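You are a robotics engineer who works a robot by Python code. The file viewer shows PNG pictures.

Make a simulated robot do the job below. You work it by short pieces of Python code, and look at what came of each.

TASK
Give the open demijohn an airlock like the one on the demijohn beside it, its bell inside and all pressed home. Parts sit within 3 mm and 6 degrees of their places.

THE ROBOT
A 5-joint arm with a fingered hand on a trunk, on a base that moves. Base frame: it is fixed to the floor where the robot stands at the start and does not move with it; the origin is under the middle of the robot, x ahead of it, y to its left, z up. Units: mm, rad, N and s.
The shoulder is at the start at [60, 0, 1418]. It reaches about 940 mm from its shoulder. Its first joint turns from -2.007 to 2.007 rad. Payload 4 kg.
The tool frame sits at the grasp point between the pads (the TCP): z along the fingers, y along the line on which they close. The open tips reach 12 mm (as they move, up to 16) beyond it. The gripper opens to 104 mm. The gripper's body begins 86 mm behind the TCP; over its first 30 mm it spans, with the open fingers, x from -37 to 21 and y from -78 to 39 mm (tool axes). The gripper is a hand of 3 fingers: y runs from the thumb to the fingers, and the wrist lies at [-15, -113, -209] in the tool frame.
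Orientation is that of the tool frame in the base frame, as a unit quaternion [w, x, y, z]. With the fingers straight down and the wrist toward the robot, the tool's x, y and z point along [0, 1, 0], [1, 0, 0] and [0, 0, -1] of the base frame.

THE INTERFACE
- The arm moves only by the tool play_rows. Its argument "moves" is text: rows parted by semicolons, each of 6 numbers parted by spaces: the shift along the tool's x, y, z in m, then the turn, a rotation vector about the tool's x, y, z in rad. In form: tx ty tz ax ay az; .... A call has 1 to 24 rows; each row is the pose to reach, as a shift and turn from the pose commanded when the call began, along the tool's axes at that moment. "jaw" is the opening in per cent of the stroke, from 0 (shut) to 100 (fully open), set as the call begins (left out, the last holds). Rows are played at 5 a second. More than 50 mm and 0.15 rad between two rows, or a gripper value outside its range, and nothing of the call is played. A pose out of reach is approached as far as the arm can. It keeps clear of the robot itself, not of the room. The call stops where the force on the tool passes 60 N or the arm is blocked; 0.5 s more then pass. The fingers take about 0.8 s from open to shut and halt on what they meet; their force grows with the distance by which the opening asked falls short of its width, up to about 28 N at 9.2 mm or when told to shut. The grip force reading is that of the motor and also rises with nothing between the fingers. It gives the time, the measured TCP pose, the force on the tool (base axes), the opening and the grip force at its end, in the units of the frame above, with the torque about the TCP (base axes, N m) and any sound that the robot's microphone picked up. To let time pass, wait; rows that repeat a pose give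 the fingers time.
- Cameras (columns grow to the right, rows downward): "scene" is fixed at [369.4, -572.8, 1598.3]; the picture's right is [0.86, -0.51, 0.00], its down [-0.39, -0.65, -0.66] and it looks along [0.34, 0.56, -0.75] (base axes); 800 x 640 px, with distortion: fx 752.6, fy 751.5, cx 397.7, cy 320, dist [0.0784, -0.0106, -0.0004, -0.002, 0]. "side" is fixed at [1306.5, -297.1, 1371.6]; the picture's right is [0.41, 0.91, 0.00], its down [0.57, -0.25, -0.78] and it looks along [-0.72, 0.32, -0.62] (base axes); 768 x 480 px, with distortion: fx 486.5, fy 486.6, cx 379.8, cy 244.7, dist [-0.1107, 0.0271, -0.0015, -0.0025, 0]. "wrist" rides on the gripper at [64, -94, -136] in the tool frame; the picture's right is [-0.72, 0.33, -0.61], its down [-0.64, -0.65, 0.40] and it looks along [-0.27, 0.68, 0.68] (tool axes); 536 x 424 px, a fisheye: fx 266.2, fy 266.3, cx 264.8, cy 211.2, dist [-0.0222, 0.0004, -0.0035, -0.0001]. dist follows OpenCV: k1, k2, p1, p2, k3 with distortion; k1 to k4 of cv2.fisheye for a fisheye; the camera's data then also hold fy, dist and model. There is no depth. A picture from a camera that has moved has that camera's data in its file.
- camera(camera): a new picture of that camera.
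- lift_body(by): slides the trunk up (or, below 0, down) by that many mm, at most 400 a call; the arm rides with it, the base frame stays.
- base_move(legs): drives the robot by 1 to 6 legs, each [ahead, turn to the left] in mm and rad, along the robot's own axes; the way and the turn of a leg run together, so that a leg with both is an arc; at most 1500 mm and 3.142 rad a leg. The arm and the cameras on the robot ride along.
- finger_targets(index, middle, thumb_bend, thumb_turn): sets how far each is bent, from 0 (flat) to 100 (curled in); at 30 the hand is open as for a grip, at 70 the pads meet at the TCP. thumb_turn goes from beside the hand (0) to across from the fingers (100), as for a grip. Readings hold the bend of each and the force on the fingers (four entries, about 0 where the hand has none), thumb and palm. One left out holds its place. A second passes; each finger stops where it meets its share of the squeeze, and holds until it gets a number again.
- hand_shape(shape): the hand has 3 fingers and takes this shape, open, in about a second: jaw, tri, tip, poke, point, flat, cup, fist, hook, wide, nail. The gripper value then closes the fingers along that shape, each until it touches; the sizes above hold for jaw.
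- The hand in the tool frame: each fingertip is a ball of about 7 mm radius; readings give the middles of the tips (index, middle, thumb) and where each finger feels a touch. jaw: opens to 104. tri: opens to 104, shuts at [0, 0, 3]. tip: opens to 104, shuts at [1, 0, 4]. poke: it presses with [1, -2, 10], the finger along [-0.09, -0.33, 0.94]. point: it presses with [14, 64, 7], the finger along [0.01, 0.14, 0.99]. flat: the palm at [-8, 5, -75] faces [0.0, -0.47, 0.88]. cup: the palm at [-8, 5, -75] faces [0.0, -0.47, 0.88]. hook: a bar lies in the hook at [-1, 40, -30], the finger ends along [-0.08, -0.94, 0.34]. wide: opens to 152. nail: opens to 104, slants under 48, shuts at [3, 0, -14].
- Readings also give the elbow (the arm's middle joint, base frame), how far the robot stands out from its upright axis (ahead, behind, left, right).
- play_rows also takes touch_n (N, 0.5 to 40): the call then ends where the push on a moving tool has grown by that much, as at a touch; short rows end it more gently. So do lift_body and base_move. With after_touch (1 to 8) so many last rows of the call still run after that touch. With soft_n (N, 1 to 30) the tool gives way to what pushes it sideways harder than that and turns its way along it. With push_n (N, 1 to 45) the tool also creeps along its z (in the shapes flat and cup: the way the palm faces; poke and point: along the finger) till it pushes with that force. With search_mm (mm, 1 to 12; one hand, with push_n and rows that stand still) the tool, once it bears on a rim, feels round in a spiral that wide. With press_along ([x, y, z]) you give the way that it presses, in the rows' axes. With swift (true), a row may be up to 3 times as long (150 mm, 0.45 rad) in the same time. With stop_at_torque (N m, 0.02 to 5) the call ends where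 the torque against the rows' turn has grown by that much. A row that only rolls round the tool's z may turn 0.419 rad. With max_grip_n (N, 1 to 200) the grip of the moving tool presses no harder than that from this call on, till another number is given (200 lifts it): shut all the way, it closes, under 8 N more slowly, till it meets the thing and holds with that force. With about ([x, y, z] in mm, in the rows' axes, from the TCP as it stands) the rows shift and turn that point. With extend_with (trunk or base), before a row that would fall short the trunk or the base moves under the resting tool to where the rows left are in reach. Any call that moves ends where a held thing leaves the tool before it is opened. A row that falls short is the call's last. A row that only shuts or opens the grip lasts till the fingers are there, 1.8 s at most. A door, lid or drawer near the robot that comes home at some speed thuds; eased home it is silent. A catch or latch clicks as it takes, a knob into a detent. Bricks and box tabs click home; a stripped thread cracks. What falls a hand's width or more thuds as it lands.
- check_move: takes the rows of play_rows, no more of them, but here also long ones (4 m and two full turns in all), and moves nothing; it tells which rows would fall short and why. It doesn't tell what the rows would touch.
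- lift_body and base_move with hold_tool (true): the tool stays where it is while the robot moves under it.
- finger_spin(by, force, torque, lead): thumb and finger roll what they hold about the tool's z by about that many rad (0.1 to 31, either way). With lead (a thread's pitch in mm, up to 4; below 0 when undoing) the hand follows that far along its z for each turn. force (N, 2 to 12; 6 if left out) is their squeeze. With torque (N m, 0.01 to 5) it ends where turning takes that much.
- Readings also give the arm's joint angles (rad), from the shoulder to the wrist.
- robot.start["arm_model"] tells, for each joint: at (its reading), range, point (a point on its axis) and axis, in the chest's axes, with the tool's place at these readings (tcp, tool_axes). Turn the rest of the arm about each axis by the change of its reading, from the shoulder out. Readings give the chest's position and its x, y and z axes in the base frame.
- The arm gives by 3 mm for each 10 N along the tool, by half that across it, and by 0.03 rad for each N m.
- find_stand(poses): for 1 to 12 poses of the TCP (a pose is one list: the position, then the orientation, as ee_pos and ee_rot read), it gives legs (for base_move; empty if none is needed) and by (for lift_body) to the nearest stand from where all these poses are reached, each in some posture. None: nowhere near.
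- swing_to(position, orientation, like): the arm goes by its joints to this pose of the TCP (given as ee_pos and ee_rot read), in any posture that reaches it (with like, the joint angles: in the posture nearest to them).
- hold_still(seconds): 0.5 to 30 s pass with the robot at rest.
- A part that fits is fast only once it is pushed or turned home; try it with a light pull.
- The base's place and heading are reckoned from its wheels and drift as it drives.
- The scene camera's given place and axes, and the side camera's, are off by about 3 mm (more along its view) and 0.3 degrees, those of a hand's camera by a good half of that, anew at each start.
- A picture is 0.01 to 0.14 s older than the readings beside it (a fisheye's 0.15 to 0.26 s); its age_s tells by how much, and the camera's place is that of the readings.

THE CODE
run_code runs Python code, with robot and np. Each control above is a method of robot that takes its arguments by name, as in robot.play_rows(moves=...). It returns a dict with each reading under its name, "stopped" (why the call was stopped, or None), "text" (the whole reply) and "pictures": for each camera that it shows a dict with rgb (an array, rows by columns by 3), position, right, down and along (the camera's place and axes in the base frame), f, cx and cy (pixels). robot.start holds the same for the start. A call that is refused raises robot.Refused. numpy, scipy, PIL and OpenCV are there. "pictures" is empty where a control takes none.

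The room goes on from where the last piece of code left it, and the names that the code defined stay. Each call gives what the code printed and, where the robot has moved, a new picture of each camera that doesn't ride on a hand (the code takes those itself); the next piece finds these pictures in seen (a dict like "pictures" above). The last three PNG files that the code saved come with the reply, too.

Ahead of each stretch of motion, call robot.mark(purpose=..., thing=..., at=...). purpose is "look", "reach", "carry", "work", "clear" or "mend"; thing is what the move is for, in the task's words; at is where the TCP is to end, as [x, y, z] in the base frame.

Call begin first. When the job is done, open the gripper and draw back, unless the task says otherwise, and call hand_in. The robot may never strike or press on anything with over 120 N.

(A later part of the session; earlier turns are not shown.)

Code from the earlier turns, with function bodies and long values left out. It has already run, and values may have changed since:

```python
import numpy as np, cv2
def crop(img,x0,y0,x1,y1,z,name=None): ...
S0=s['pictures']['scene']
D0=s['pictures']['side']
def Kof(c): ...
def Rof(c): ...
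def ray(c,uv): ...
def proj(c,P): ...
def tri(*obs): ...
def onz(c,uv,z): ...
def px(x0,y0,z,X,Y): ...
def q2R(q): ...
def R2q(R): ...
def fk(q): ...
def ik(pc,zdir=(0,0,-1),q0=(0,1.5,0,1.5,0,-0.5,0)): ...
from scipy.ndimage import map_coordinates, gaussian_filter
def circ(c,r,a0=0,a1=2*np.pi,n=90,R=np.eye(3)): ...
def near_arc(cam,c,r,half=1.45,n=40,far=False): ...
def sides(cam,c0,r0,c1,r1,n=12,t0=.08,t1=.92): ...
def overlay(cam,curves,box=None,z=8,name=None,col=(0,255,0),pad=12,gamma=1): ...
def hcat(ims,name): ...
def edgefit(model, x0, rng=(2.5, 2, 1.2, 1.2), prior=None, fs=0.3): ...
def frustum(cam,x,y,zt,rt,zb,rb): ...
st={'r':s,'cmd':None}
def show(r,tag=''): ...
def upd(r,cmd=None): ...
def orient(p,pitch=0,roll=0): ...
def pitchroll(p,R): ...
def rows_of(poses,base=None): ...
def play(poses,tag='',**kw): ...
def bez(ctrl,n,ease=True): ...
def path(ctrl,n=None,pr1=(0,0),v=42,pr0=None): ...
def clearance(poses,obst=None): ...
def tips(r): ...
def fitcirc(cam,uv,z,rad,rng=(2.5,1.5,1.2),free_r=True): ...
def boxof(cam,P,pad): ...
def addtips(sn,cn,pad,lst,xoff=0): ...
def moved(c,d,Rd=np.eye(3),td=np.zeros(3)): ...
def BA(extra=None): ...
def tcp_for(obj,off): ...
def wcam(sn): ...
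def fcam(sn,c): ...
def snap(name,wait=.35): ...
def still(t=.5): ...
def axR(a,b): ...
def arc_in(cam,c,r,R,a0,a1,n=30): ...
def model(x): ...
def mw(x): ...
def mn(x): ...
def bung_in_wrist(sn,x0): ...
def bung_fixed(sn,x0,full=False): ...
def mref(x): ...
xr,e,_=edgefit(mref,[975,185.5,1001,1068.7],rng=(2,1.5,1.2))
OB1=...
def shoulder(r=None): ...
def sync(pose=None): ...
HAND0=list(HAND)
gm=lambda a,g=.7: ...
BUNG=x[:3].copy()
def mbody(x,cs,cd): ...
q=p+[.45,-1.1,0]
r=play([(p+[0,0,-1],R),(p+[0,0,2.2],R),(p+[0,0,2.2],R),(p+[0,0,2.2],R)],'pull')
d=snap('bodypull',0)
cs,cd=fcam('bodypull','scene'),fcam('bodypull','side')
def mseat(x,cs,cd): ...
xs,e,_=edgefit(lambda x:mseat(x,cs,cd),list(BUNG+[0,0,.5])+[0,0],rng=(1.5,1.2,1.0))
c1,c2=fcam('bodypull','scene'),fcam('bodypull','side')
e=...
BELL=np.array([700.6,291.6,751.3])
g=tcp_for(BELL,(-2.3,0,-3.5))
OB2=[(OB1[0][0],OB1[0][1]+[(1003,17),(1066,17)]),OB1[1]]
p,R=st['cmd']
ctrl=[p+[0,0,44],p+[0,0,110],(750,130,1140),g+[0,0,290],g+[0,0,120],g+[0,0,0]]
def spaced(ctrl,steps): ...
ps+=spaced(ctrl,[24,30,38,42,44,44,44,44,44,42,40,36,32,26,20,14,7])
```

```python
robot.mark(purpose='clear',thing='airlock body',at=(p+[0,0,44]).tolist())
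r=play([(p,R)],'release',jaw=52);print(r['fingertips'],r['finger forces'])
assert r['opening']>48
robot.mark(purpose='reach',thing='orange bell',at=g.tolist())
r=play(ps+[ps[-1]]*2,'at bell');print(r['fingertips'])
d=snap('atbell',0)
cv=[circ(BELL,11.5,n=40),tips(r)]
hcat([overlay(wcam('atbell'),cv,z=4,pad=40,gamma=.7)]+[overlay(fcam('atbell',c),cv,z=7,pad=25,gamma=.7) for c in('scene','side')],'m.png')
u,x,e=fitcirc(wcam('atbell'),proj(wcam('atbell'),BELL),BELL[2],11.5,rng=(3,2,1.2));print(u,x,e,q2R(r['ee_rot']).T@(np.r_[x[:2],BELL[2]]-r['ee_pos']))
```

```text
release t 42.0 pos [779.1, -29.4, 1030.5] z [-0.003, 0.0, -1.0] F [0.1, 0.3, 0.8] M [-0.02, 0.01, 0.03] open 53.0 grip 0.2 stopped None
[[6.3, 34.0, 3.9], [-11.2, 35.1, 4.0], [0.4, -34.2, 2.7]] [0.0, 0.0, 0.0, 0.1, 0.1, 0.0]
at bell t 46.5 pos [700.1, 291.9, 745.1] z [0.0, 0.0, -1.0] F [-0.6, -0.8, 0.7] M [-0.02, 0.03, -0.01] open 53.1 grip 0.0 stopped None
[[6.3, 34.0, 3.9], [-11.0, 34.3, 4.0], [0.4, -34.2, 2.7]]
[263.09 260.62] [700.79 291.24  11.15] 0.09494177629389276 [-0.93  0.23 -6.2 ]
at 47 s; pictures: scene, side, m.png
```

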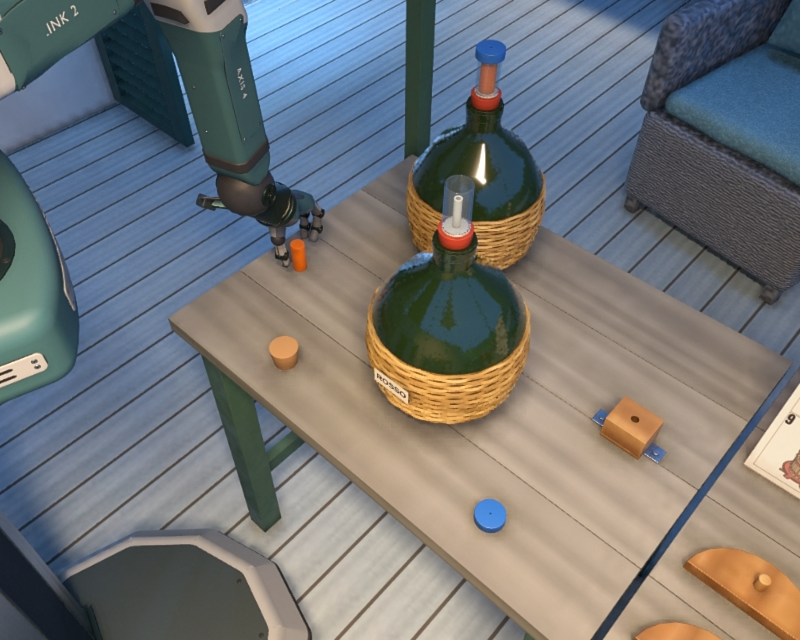

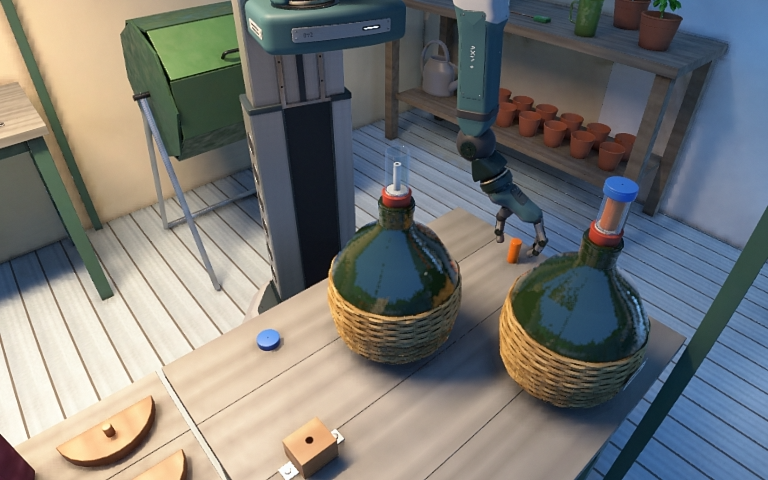

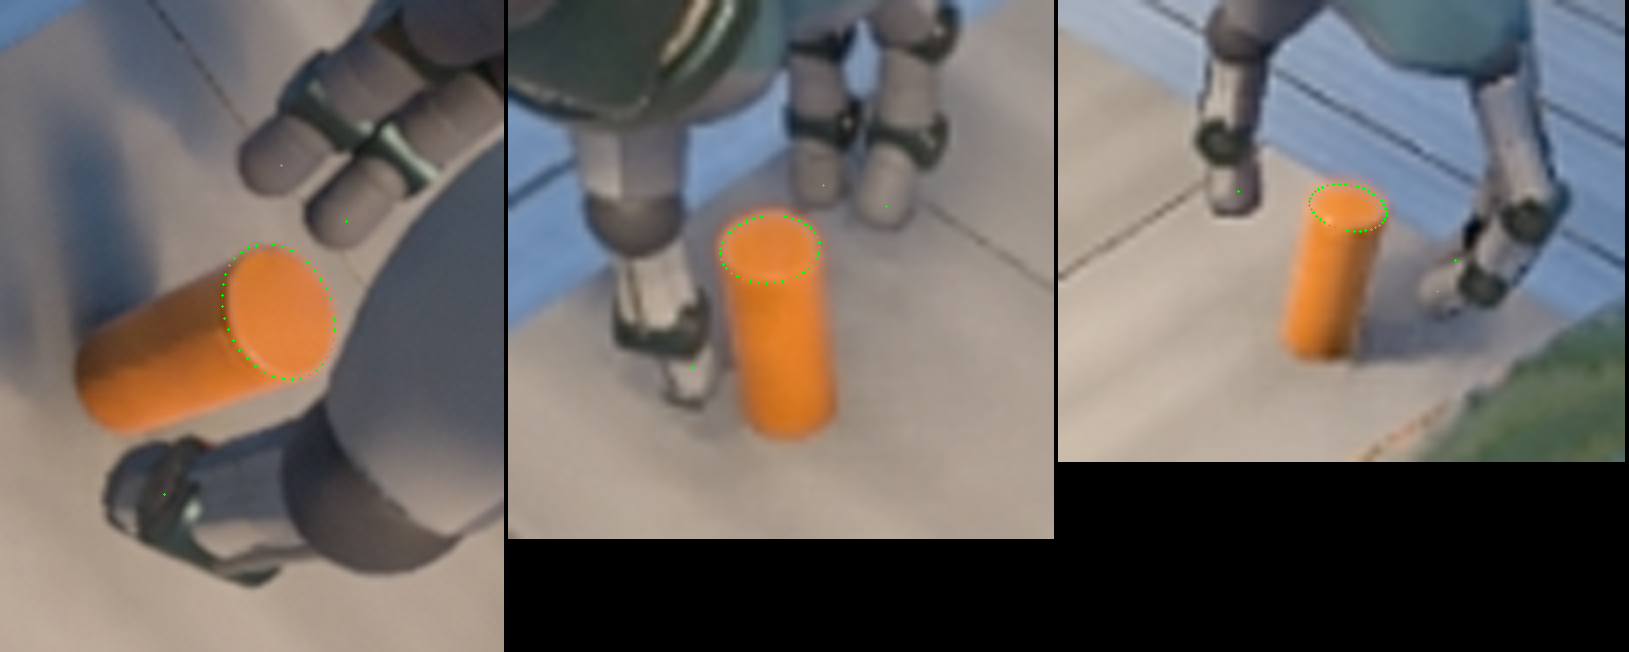

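```python
p,R=st['cmd'];p=p+R@[1.1,0,-2.8]
r=play([(p,orient(p))]*9,'grip',jaw=0,max_grip_n=9);print(r['text'])
d=snap('gripbell',0)
cv=[circ(BELL,11.5,n=40),circ(BELL-[0,0,52],11.5,n=40),tips(r)]
hcat([overlay(wcam('gripbell'),cv,z=4,pad=30,gamma=.7)]+[overlay(fcam('gripbell',c),cv,z=8,pad=20,gamma=.7) for c in('scene','side')],'n.png');print('saved')
```

```text
grip t 48.8 pos [698.0, 294.2, 748.0] z [0.0, 0.0, -1.0] F [0.6, -0.7, 1.0] M [0.02, 0.02, -0.05] open 15.5 grip 6.2 stopped None
time: 48.8
ee_pos: [698.0, 294.2, 748.0]
ee_rot: [0.0, 0.477, 0.879, 0.0]
ft_force: [0.6, -0.7, 1.0]
mean force: [0.08, -0.33, 0.02]
moment: [0.02, 0.02, -0.05]
opening: 15.5
finger_force: 6.2
shape: jaw
bend: [66.0, 65.0, 62.0, 100.0]
finger forces: [3.2, 2.8, 0.0, 0.0, 5.6, 0.1]
fingertips: [[5.7, 11.8, 3.9], [-11.4, 13.2, 4.4], [0.5, -17.5, 3.2]]
touch: [[1.9, 9.3, 3.5], [-8.0, 9.5, 4.1], [-0.7, -11.1, 2.9]]
joint angles: [-0.571, 1.34, 0.0, 1.731, 0.0, -0.578, 0.002]
elbow: [561.2, 186.8, 1309.0]
joints allow a turn about the tool's z of: [0.0, 0.0]
trunk travel left (down, up): [-780.0, 210.0]
robot x, y, heading: [216.7, 1.2, 0.007]
stands out: [540.0, 286.0, 331.0, 326.0]
chest position: [216.1, -0.1, 1266.6]
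chest axes: [[1.0, 0.005, 0.0], [-0.005, 1.0, -0.0002], [0.0, 0.0002, 1.0]]
saved
at 49 s; pictures: scene, side, n.png
```

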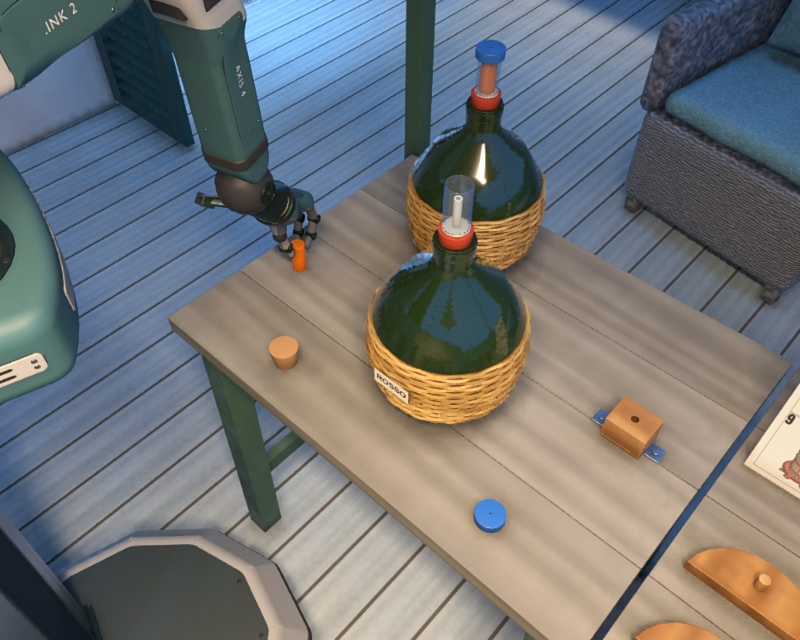

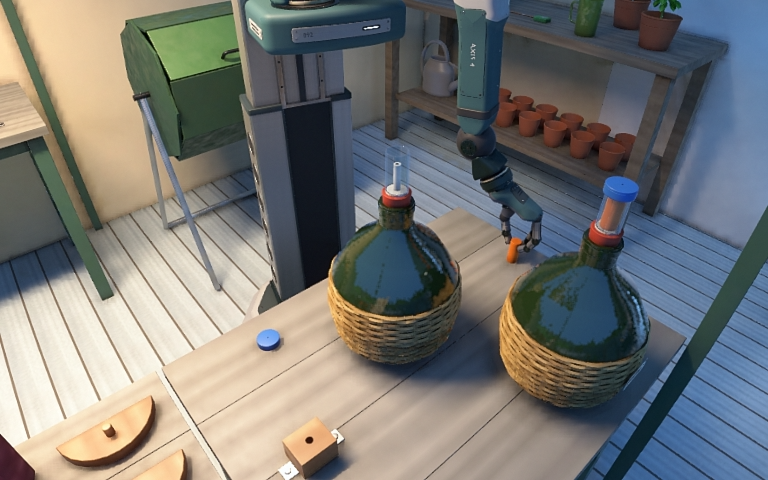

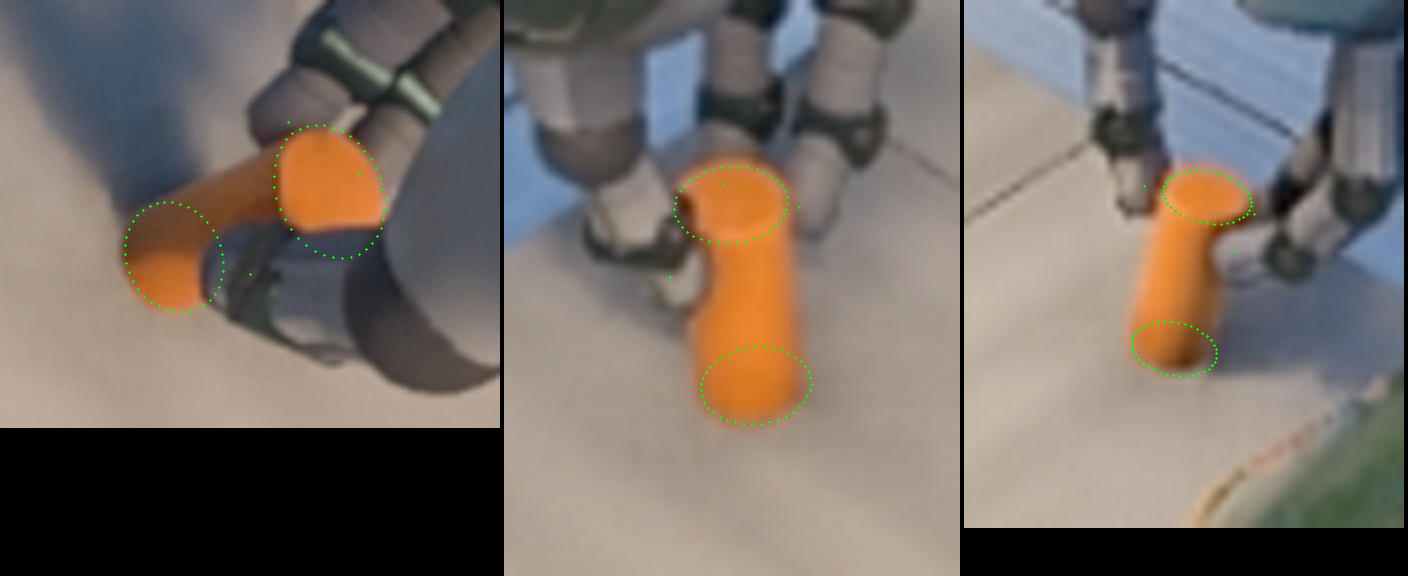

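```python
AXIS=np.array([779.4,-31.6,1065.5])
g=tcp_for(AXIS,(-2.6,-.5,0));g[2]=1127
p,R=st['cmd']
ps=spaced([p,p+[0,0,250],(735,230,1160),g+[-3,25,85],g],[7,14,22,30,36,40,42,42,42,42,42,40,38,34,30,24,18,12,6])
HAND=HAND0[:-1]+[((0,0,10),12),((0,0,38),12)]
print(clearance(ps[:-3],OB2),clearance(ps,OB2));print(np.array([q for q,_ in ps])[-8:])
chk=robot.check_move(moves=rows_of(ps))['text'];print(chk)
assert chk.startswith('every row') and clearance(ps[:-3],OB2)[0]>15
robot.mark(purpose='carry',thing='bell into the airlock body',at=[g[0],g[1],1079])
r=play(ps+[ps[-1]]*2,'over body');print(r['fingertips'],r.get('touch'),r['finger forces'])
d=snap('bellhover',0)
hcat([crop(gm(d['scene']['rgb'],.9),430,105,500,245,8),crop(gm(d['side']['rgb']),372,85,427,205,9),crop(gm(d['wrist']['rgb']),170,215,300,335,6)],'o.png');print('saved')
```

```text
scale 1.1175507158939004
(40.9, 15, (0, 0, 38)) (11.0, 18, (0, 0, 38))
[[ 748.31  129.63 1137.36]
 [ 756.96   91.54 1153.89]
 [ 764.65   55.31 1162.11]
 [ 771.16   22.5  1162.4 ]
 [ 775.86   -2.88 1155.54]
 [ 778.64  -19.11 1144.2 ]
 [ 779.81  -26.66 1133.25]
 [ 780.13  -29.05 1127.  ]]
every row is in reach
fingertips at the last pose, as now bent (base frame): [[792.0, -24.0, 1123.0], [791.0, -42.0, 1123.0], [762.0, -27.0, 1124.0]]
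over body t 53.4 pos [779.3, -28.3, 1127.4] z [0.006, -0.003, -1.0] F [-0.9, -0.4, 0.6] M [0.03, -0.01, -0.01] open 16.2 grip 10.0 stopped None
[[5.7, 11.8, 3.9], [-12.1, 13.9, 4.2], [-0.2, -17.7, 1.6]] [[3.0, 8.3, 3.9], [-7.9, 10.7, 4.0], [0.3, -11.7, 2.0]] [4.8, 4.6, 0.0, 0.0, 7.5, 0.0]
saved
at 53 s; pictures: scene, side, o.png
```

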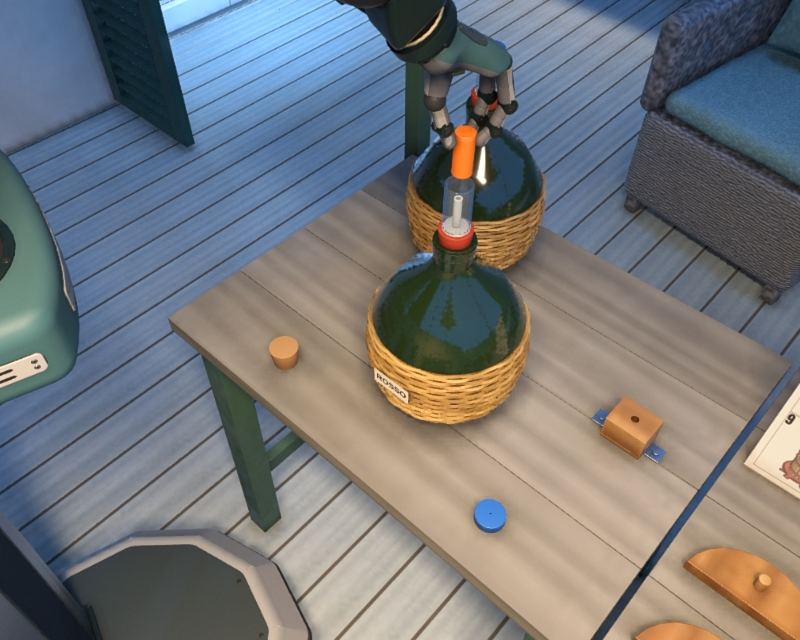

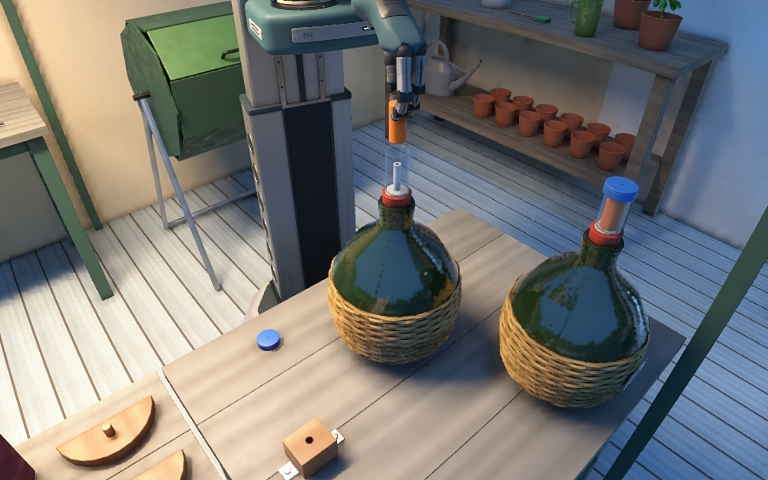

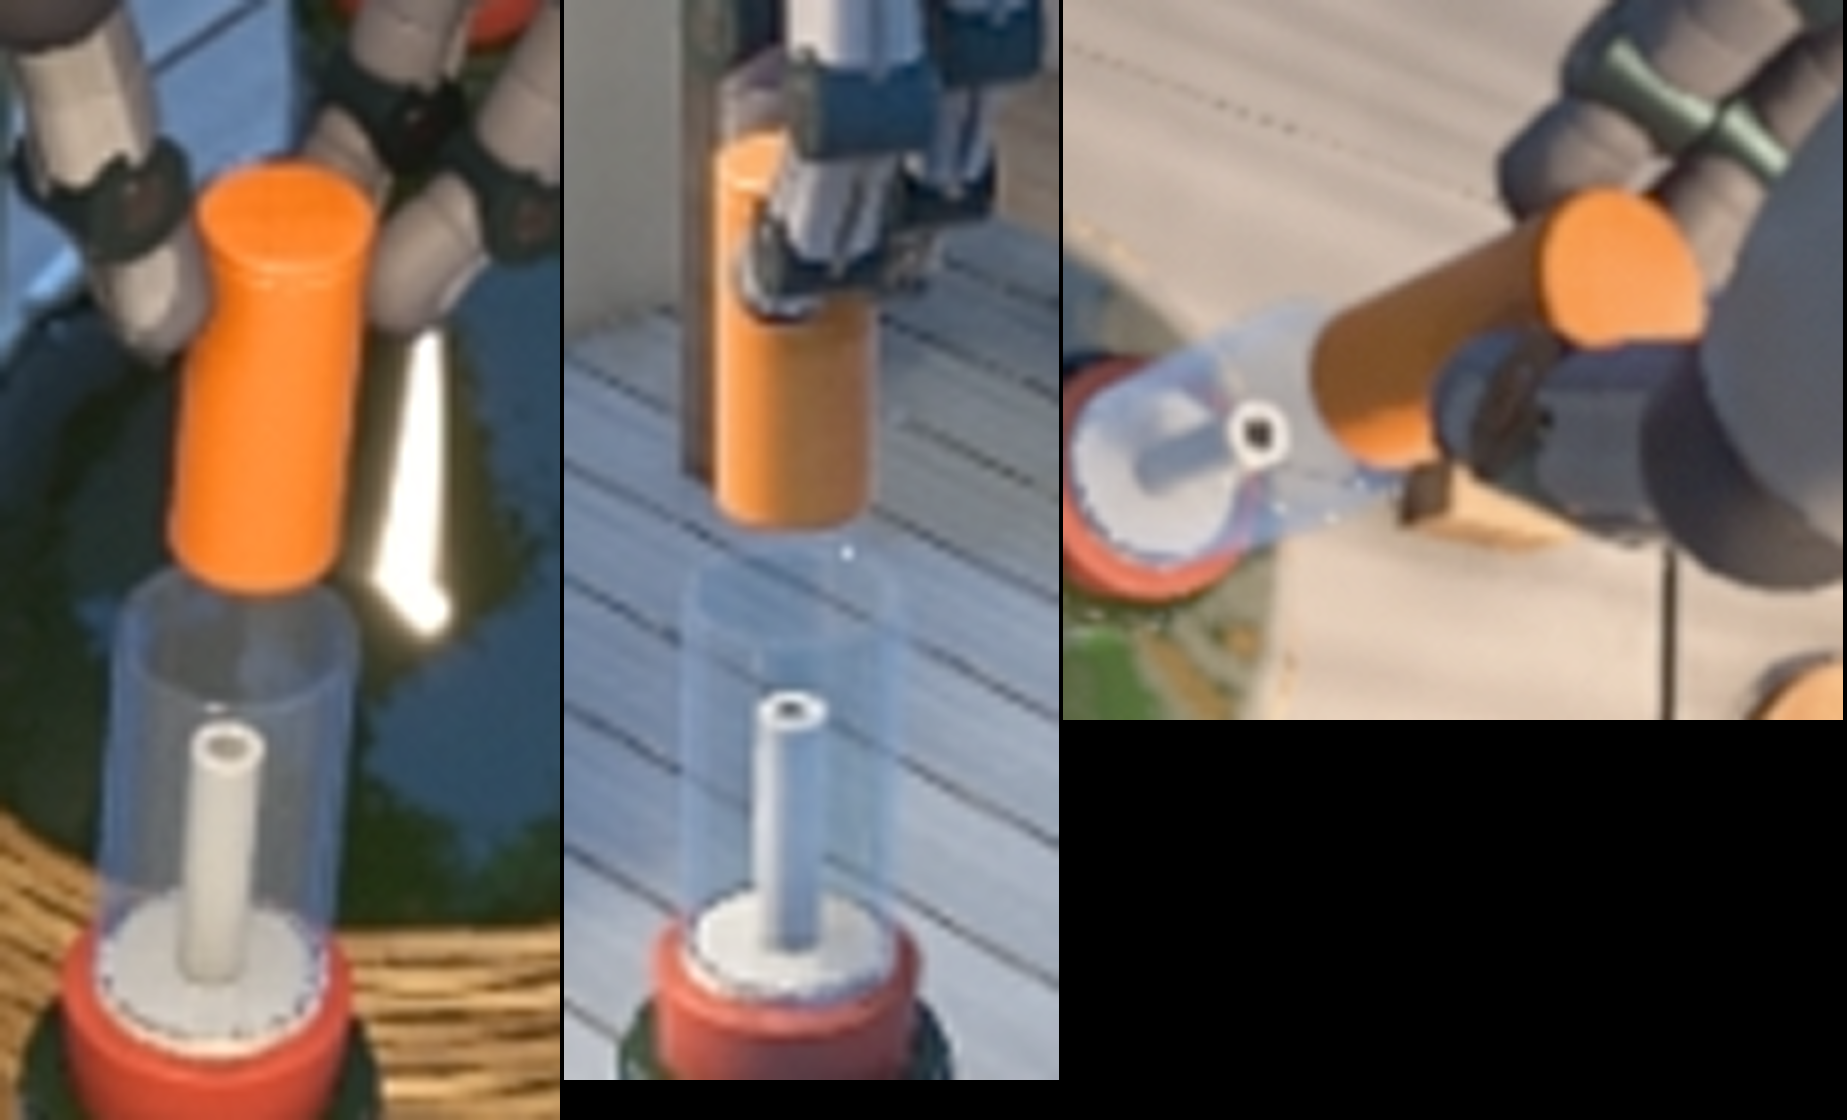

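```python
cs,cd=fcam('bellhover','scene'),fcam('bellhover','side')
def mbell(x):
    R=axR(x[3],x[4]);b=x[:3];a=R[:,2];rb=x[6]
    o=[(cs,arc_in(cs,b,rb,R,-1.4,1.4)),(cd,arc_in(cd,b,rb,R,-1.4,1.4)),(cs,arc_in(cs,b+x[5]*a,rb,R,1.7,4.6))]
    o+=[(cs,k) for k in sides(cs,b+2*a,rb,b+30*a,rb,n=16)]+[(cd,k) for k in sides(cd,b+2*a,rb,b+25*a,rb,n=16)]
    return o
b0=tri((cs,px(430,105,8,255,545)),(cd,px(372,85,9,793-564,500)))[0]
xb,e,_=edgefit(mbell,list(b0)+[0,0,52,11.5],rng=(2.5,1.5,1.0));a=axR(*xb[3:5])[:,2]
print('bell bottom',xb[:3],np.degrees(xb[3:5]),xb[5:],e,'top',xb[:3]+xb[5]*a)
def mtube(x): return [(c,circ(x[:3],5,n=30)) for c in(cs,cd)]
xt,e,_=edgefit(mtube,[779.3,-31.7,1046],rng=(1,1));print('tube top',xt,e)
def mrim(x): return [(cs,arc_in(cs,x[:3],17,np.eye(3),1.3,2.4)),(cs,arc_in(cs,x[:3],17,np.eye(3),-2.4,-1.3))]+[(c,k) for c in(cs,cd) for k in sides(c,x[:3]-[0,0,30],17,x[:3],17,n=15)]
xm,e,_=edgefit(mrim,[779.3,-31.7,1065.5],rng=(1.2,1));print('rim',xm,e)
hcat([overlay(cam,[k for c,k in mbell(xb)+mtube(xt) if c is cam]+[circ(xm,17,n=40),tips(r)],z=9,pad=8,gamma=.8) for cam in(cs,cd)],'p.png');print(tips(r))
```

```text
bell bottom [ 780.09  -32.95 1082.35] [1.13 0.05] [52.03 11.38] 0.10131671779177029 top [ 781.12  -32.9  1134.36]
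tube top [ 779.47  -31.61 1045.73] 0.15060290041470753
rim [ 779.4   -31.88 1065.67] 0.10578511469820001
[[ 791.58  -23.68 1123.55]
 [ 792.09  -41.6  1123.31]
 [ 761.66  -26.93 1125.7 ]]
at 53 s; pictures: p.png
```

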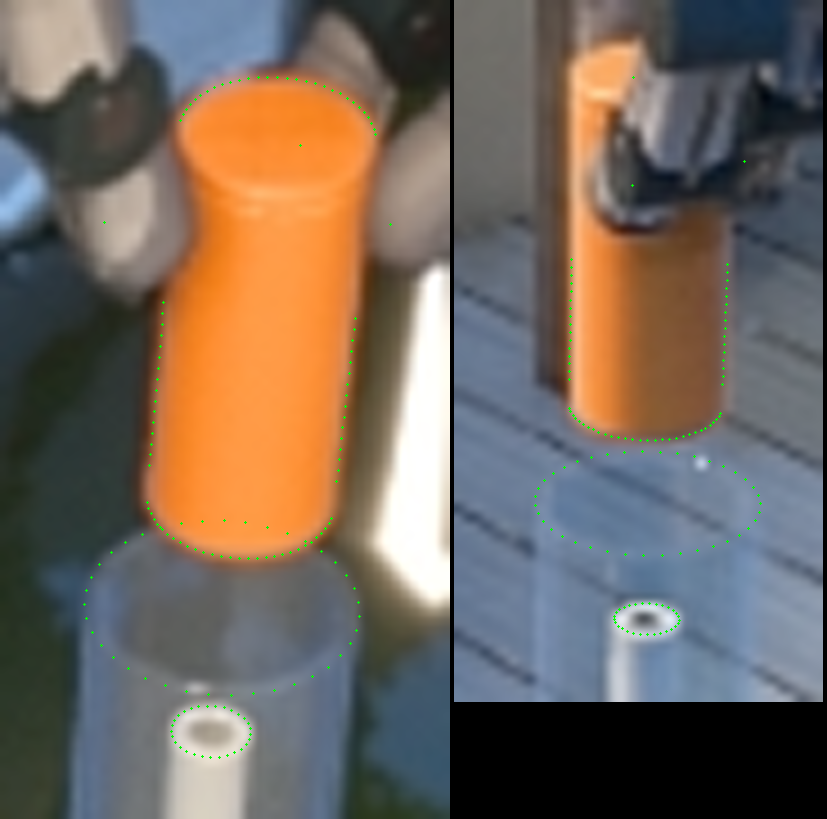

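```python
p,R=st['cmd'];q=p+[-1.1,1.25,0]
ps=[(q+[0,0,-dz],orient(q)) for dz in (5,10,15,20,25,30,35,40,44,47,49,49,49)]
r=play(ps,'lower',touch_n=3);print(r['fingertips'],r.get('touch'),r['finger forces'],r.get('heard'))
d=snap('bellin',0)
cs,cd=fcam('bellin','scene'),fcam('bellin','side')
xb2,e,_=edgefit(mbell,xb+[-1.1,1.25,r['ee_pos'][2]-1127.4,0,0,0,0],rng=(2.5,1.5,1.0));a=axR(*xb2[3:5])[:,2]
print('bell bottom',xb2[:3],np.degrees(xb2[3:5]),xb2[5:],e,'top',xb2[:3]+xb2[5]*a)
hcat([overlay(cam,[k for c,k in mbell(xb2) if c is cam]+[circ(xm,17,n=40),circ(BUNG,21.7,n=30)],z=9,pad=12,gamma=.8) for cam in(cs,cd)],'q.png');print('saved')
```

```text
lower t 56.2 pos [779.0, -28.0, 1077.8] z [0.007, -0.002, -1.0] F [-0.3, -0.1, -0.8] M [-0.03, 0.02, -0.02] open 16.7 grip 8.6 stopped None
[[5.7, 11.8, 3.9], [-12.0, 12.6, 3.9], [-0.2, -17.7, 1.6]] [[2.9, 7.4, 4.0], [-7.5, 9.7, 3.7], [-1.2, -11.3, 2.4]] [5.0, 4.5, 0.0, 0.0, 7.5, 0.0] None
bell bottom [ 779.44  -30.86 1031.75] [-0.57 -1.98] [53.31 11.42] 0.10973157625429342 top [ 778.91  -32.7  1085.02]
saved
at 56 s; pictures: scene, side, q.png
```

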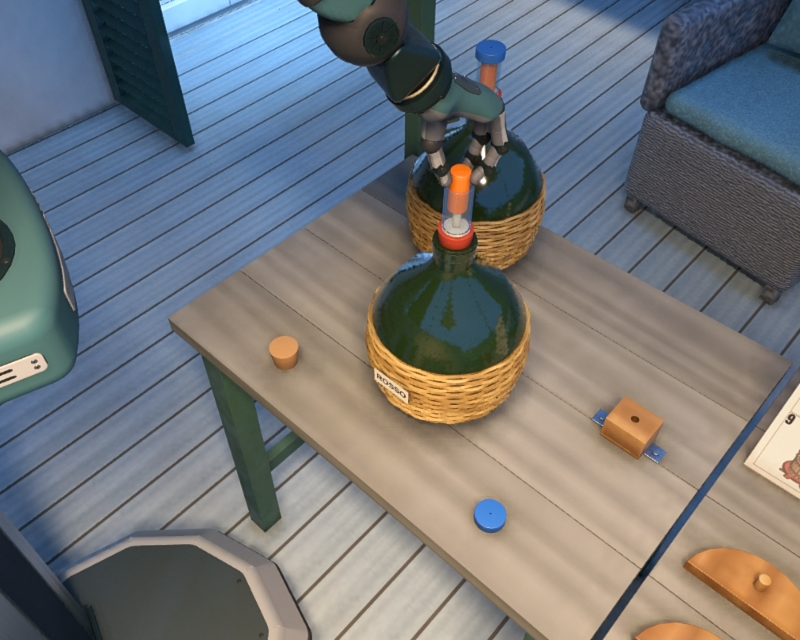

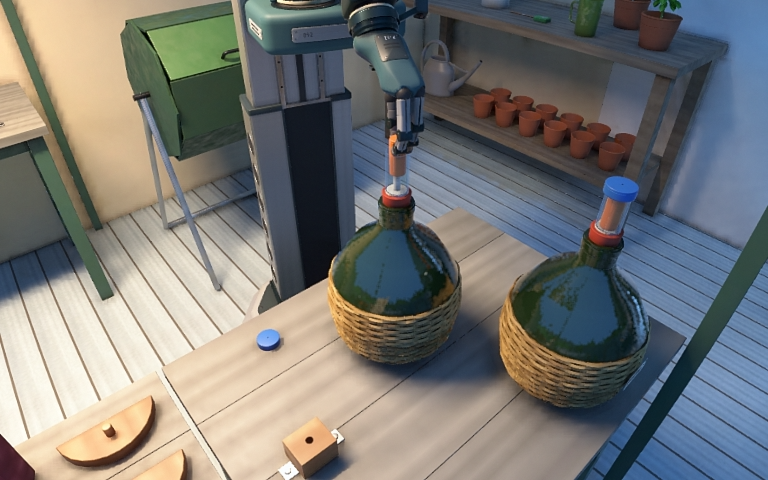

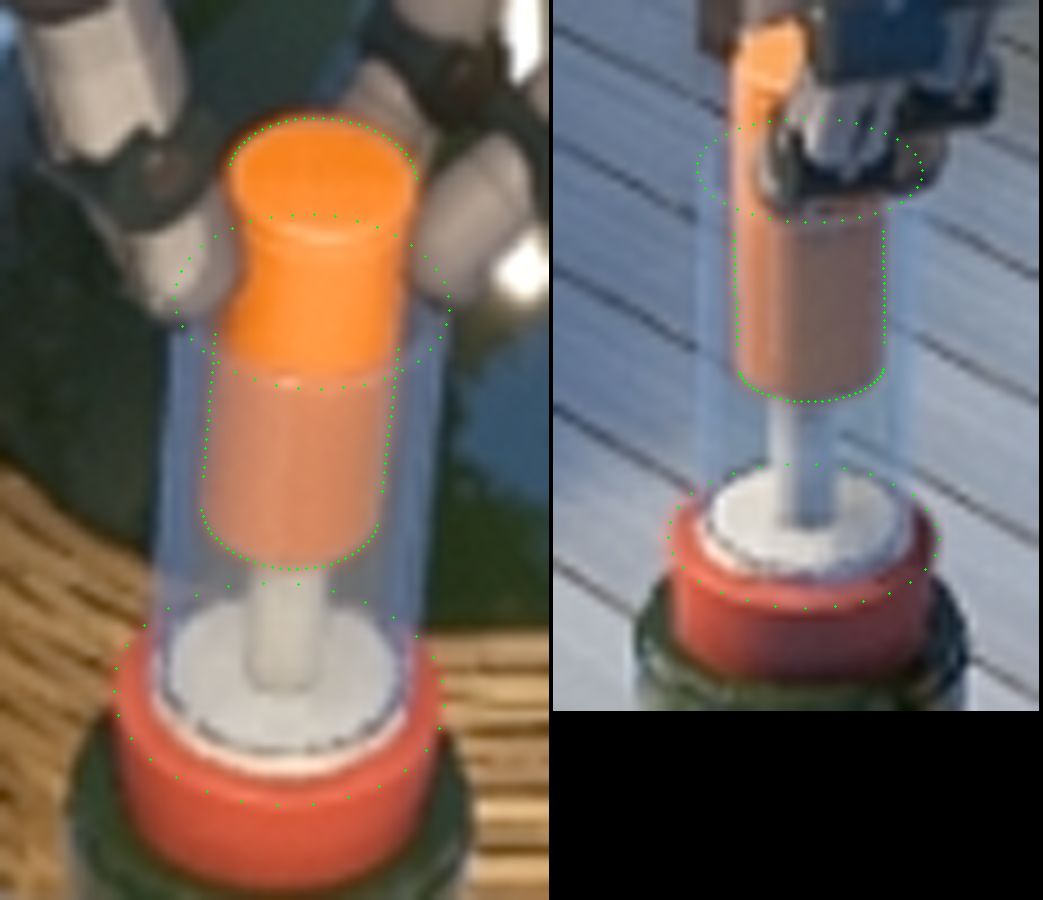

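```python
p,R=st['cmd']
robot.mark(purpose='clear',thing='bell',at=p.tolist())
r=play([(p,R)],'release',jaw=32);print(r['fingertips'],r['finger forces'],r.get('heard'))
d=snap('bellfree',0)
cs,cd=fcam('bellfree','scene'),fcam('bellfree','side')
def mbell2(x,cs,cd,top=True):
    R=axR(x[3],x[4]);b=x[:3];a=R[:,2];rb=11.4
    o=[(cs,arc_in(cs,b,rb,R,-1.4,1.4)),(cd,arc_in(cd,b,rb,R,-1.4,1.4))]
    o+=[(cs,k) for k in sides(cs,b+2*a,rb,b+44*a,rb,n=24)]+[(cd,k) for k in sides(cd,b+2*a,rb,b+40*a,rb,n=24)]
    return o
xb3,e,_=edgefit(lambda x:mbell2(x,cs,cd),[779.4,-31.6,1004,0,0],rng=(3,2,1.5,1.0));a=axR(*xb3[3:5])[:,2]
print('bell bottom',xb3[:3],np.degrees(xb3[3:5]),e,'top',xb3[:3]+52*a)
hcat([overlay(cam,[k for c,k in mbell2(xb3,cs,cd) if c is cam]+[circ(xm,17,n=40),circ(BUNG,21.7,n=30),circ(xb3[:3]+52*a,11.4,n=30)],z=9,pad=12,gamma=.8) for cam in(cs,cd)]+[crop(gm(d['wrist']['rgb']),170,215,300,335,5)],'r.png');print('saved')
```

```text
release t 57.3 pos [779.0, -28.1, 1078.0] z [0.007, -0.002, -1.0] F [0.5, -0.3, 0.3] M [0.0, -0.01, 0.0] open 34.6 grip 0.1 stopped None
[[6.5, 24.1, 3.6], [-12.2, 24.4, 4.0], [0.6, -24.6, 2.9]] [0.0, 0.1, 0.0, 0.0, 0.1, 0.0] None
bell bottom [ 779.07  -28.42 1004.58] [-0.41 -0.68] 0.09130892959057893 top [ 778.69  -29.04 1056.58]
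saved
at 57 s; pictures: scene, side, r.png
```

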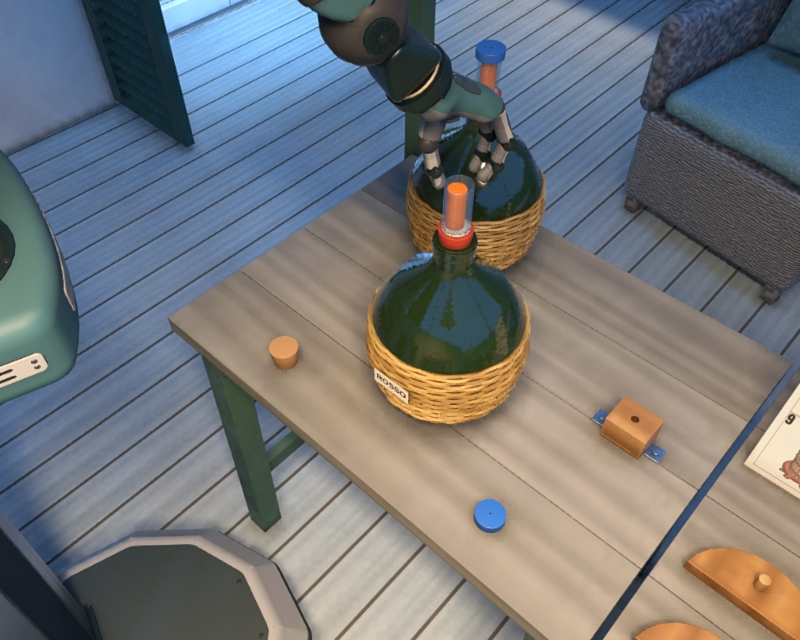

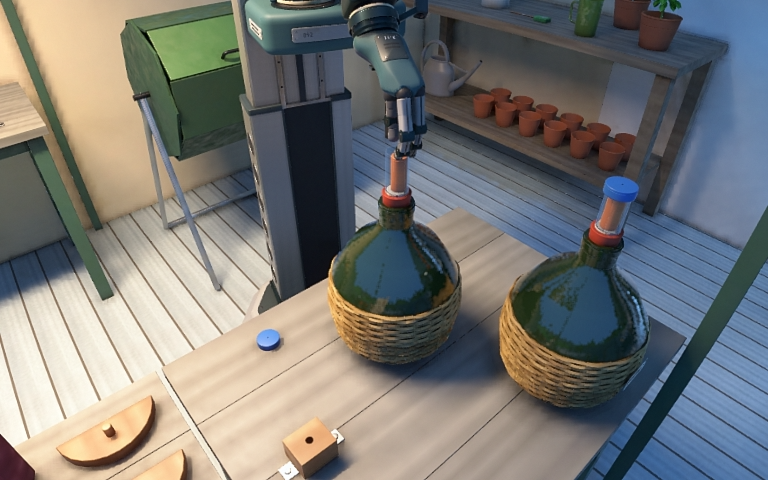

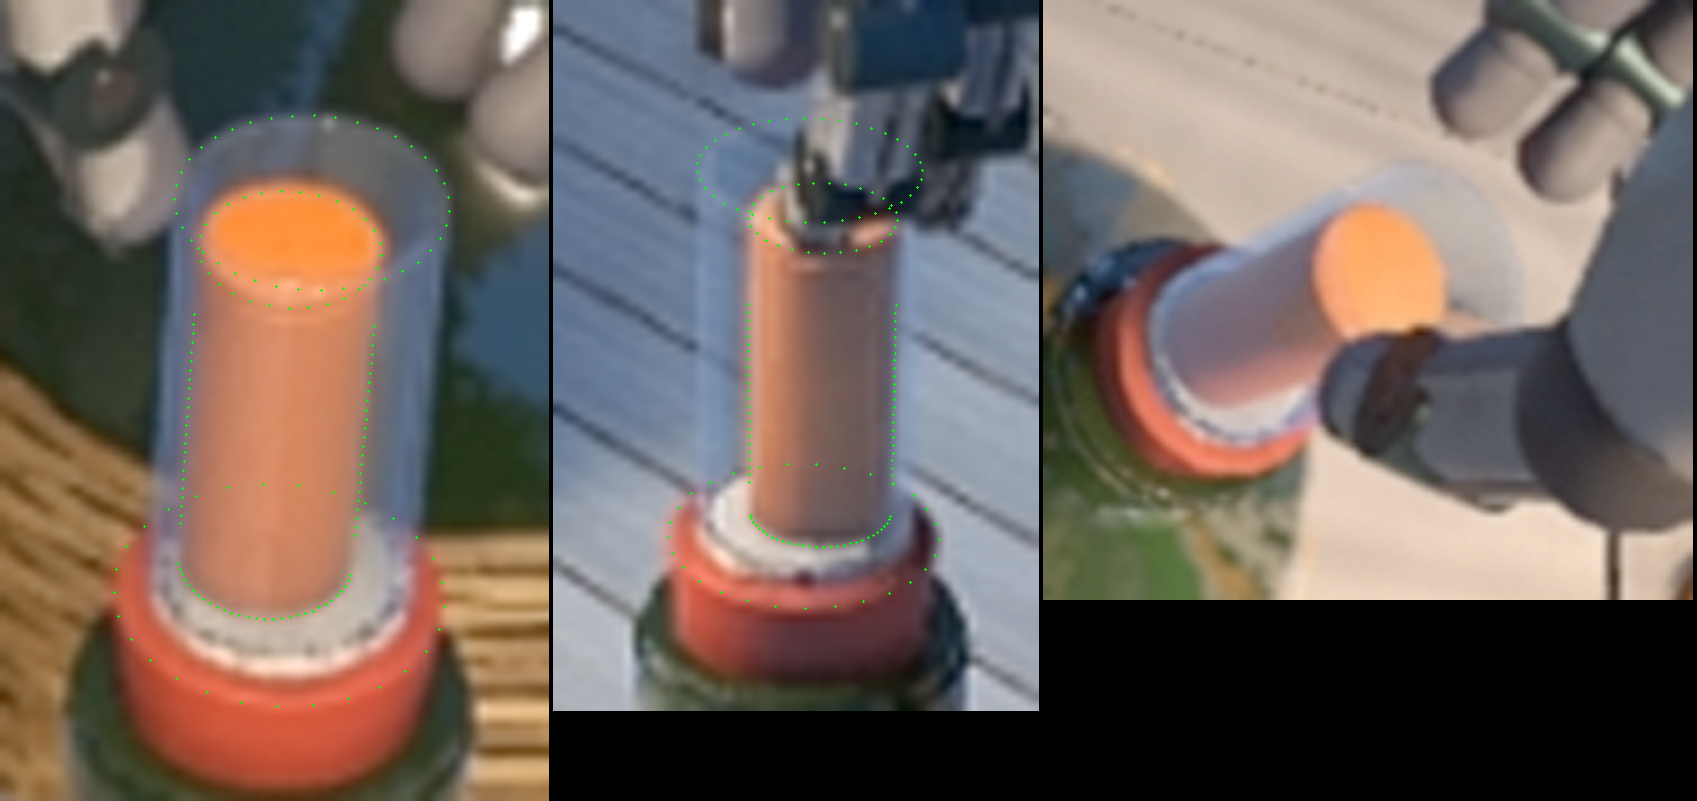

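```python
r=still();print(r.get('heard'))
d=snap('bellfree2',0)
cs,cd=fcam('bellfree2','scene'),fcam('bellfree2','side')
xb3,e,_=edgefit(lambda x:mbell2(x,cs,cd),xb3,rng=(3,2,1.5,1.0));a=axR(*xb3[3:5])[:,2]
print('bell bottom',xb3[:3],np.degrees(xb3[3:5]),e,'top',xb3[:3]+52*a)
hcat([crop(gm(d['scene']['rgb'],.8),434,170,482,255,13),crop(gm(d['side']['rgb'],.7),377,140,417,212,15),crop(gm(d['wrist']['rgb']),175,235,275,320,8)],'s.png');print('saved')
```

```text
None
bell bottom [ 779.03  -28.42 1004.58] [-0.3  -0.66] 0.08629857046591691 top [ 778.75  -29.02 1056.57]
saved
at 58 s; pictures: scene, side
```

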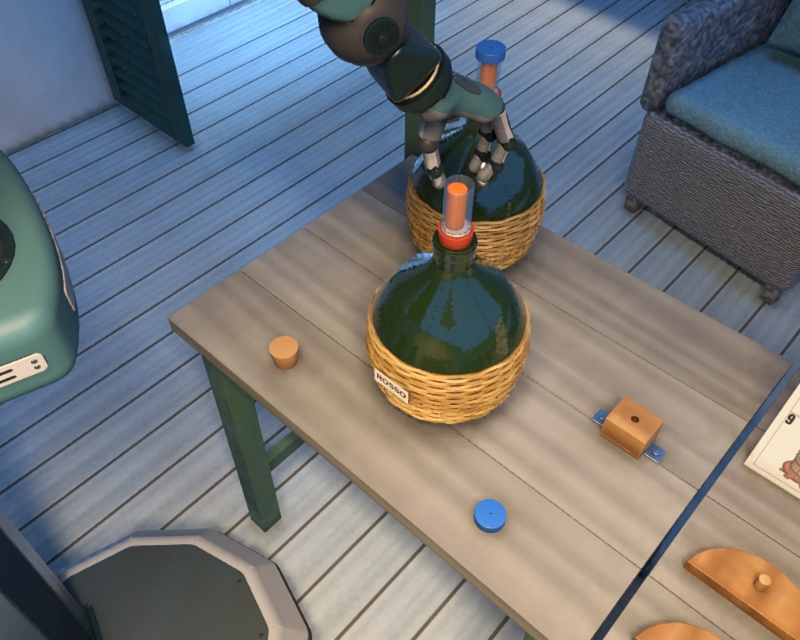

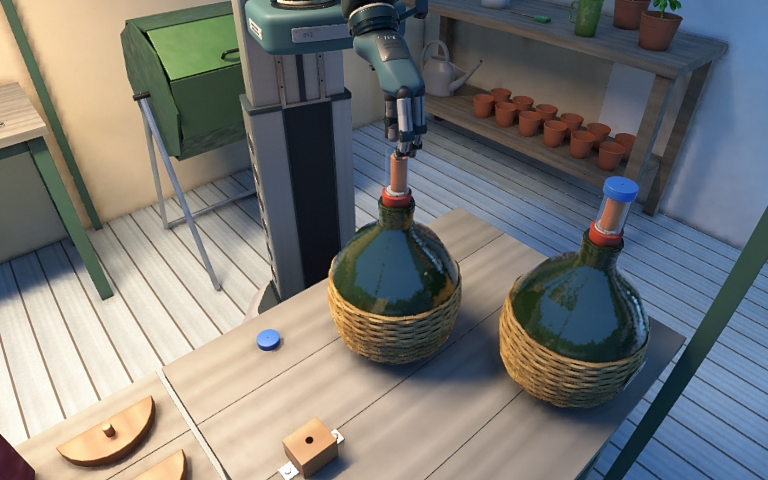

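View /workdir/runs/start0/s.png

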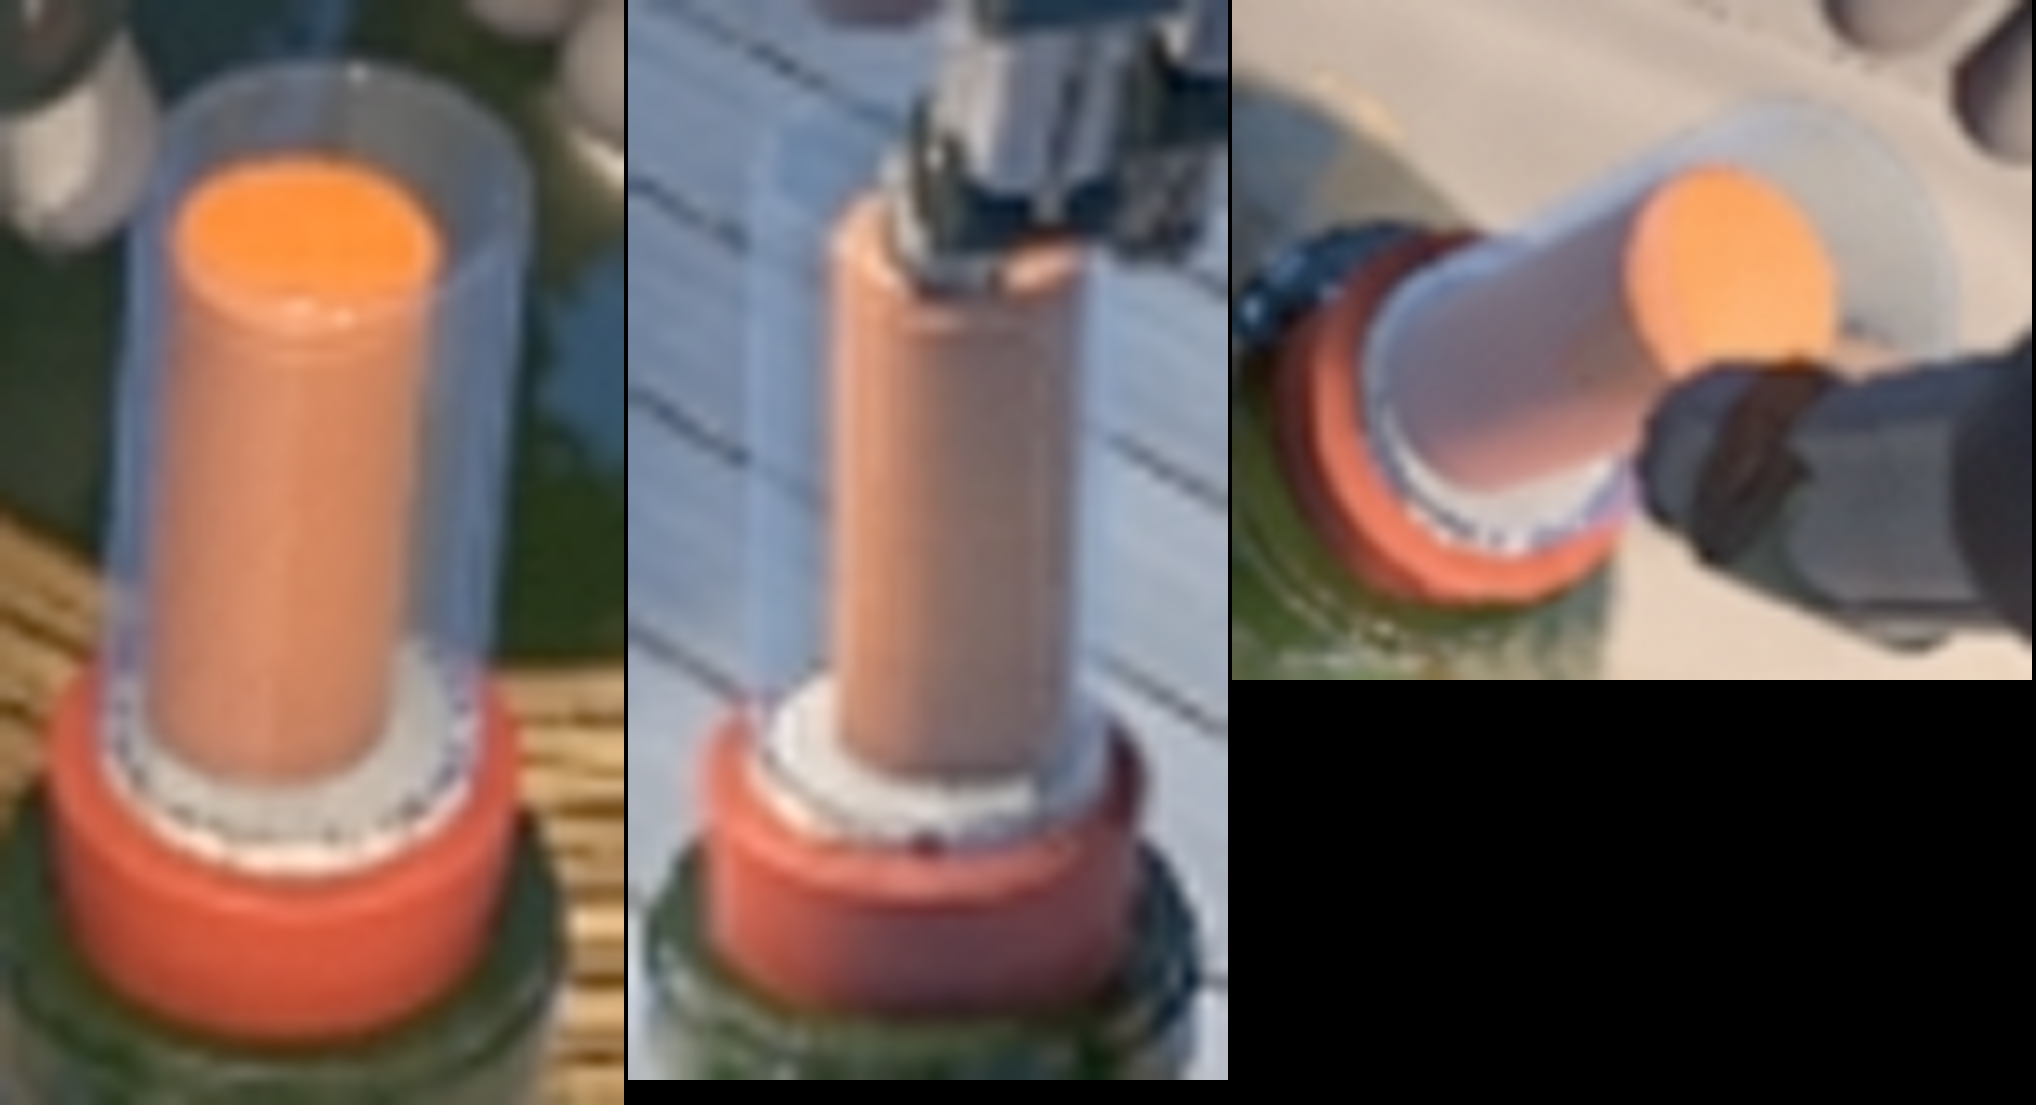

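```python
import matplotlib;matplotlib.use('Agg');import matplotlib.pyplot as plt
def profile(cam,c,z0,z1,w=24):
    dv=np.array(c)-cam['position'][:2];dv/=np.linalg.norm(dv);t=np.array([dv[1],-dv[0]])
    ss=np.arange(-w,w+.01,.1);zz=np.linspace(z0,z1,25)
    P=np.array([[c[0]+t[0]*k,c[1]+t[1]*k,z] for z in zz for k in ss]);u=proj(cam,P)
    lin=(cam['rgb']/255.)**2.2
    v=np.stack([map_coordinates(lin[...,k],[u[:,1],u[:,0]],order=3) for k in range(3)],-1).reshape(len(zz),len(ss),3).mean(0)
    return ss,v,t
fig,ax=plt.subplots(3,2,figsize=(18,13))
c0=np.array([779.45,-31.65])
for i,(get,z0,z1) in enumerate([(lambda s_:fcam(s_,'scene'),1020,1038),(lambda s_:fcam(s_,'side'),1016,1038),(wcam,1022,1038)]):
    for j,sn in enumerate(('bellhover','bellfree2')):
        ss,v,t=profile(get(sn),c0,z0,z1)
        for k,col in enumerate('rgb'):ax[i,j].plot(ss,v[:,k],col)
        ax[i,j].set_title(sn+str(np.round(t,3)));ax[i,j].set_xticks(range(-24,25,2));ax[i,j].grid()
plt.tight_layout();plt.savefig('t.png',dpi=100);print('ok')
```

```text
Traceback (most recent call last):
  File "code44", line 2, in <module>
    import matplotlib;matplotlib.use('Agg');import matplotlib.pyplot as plt
    ^^^^^^^^^^^^^^^^^
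ModuleNotFoundError: No module named 'matplotlib'
at 58 s; pictures: none, as the robot has not moved
```

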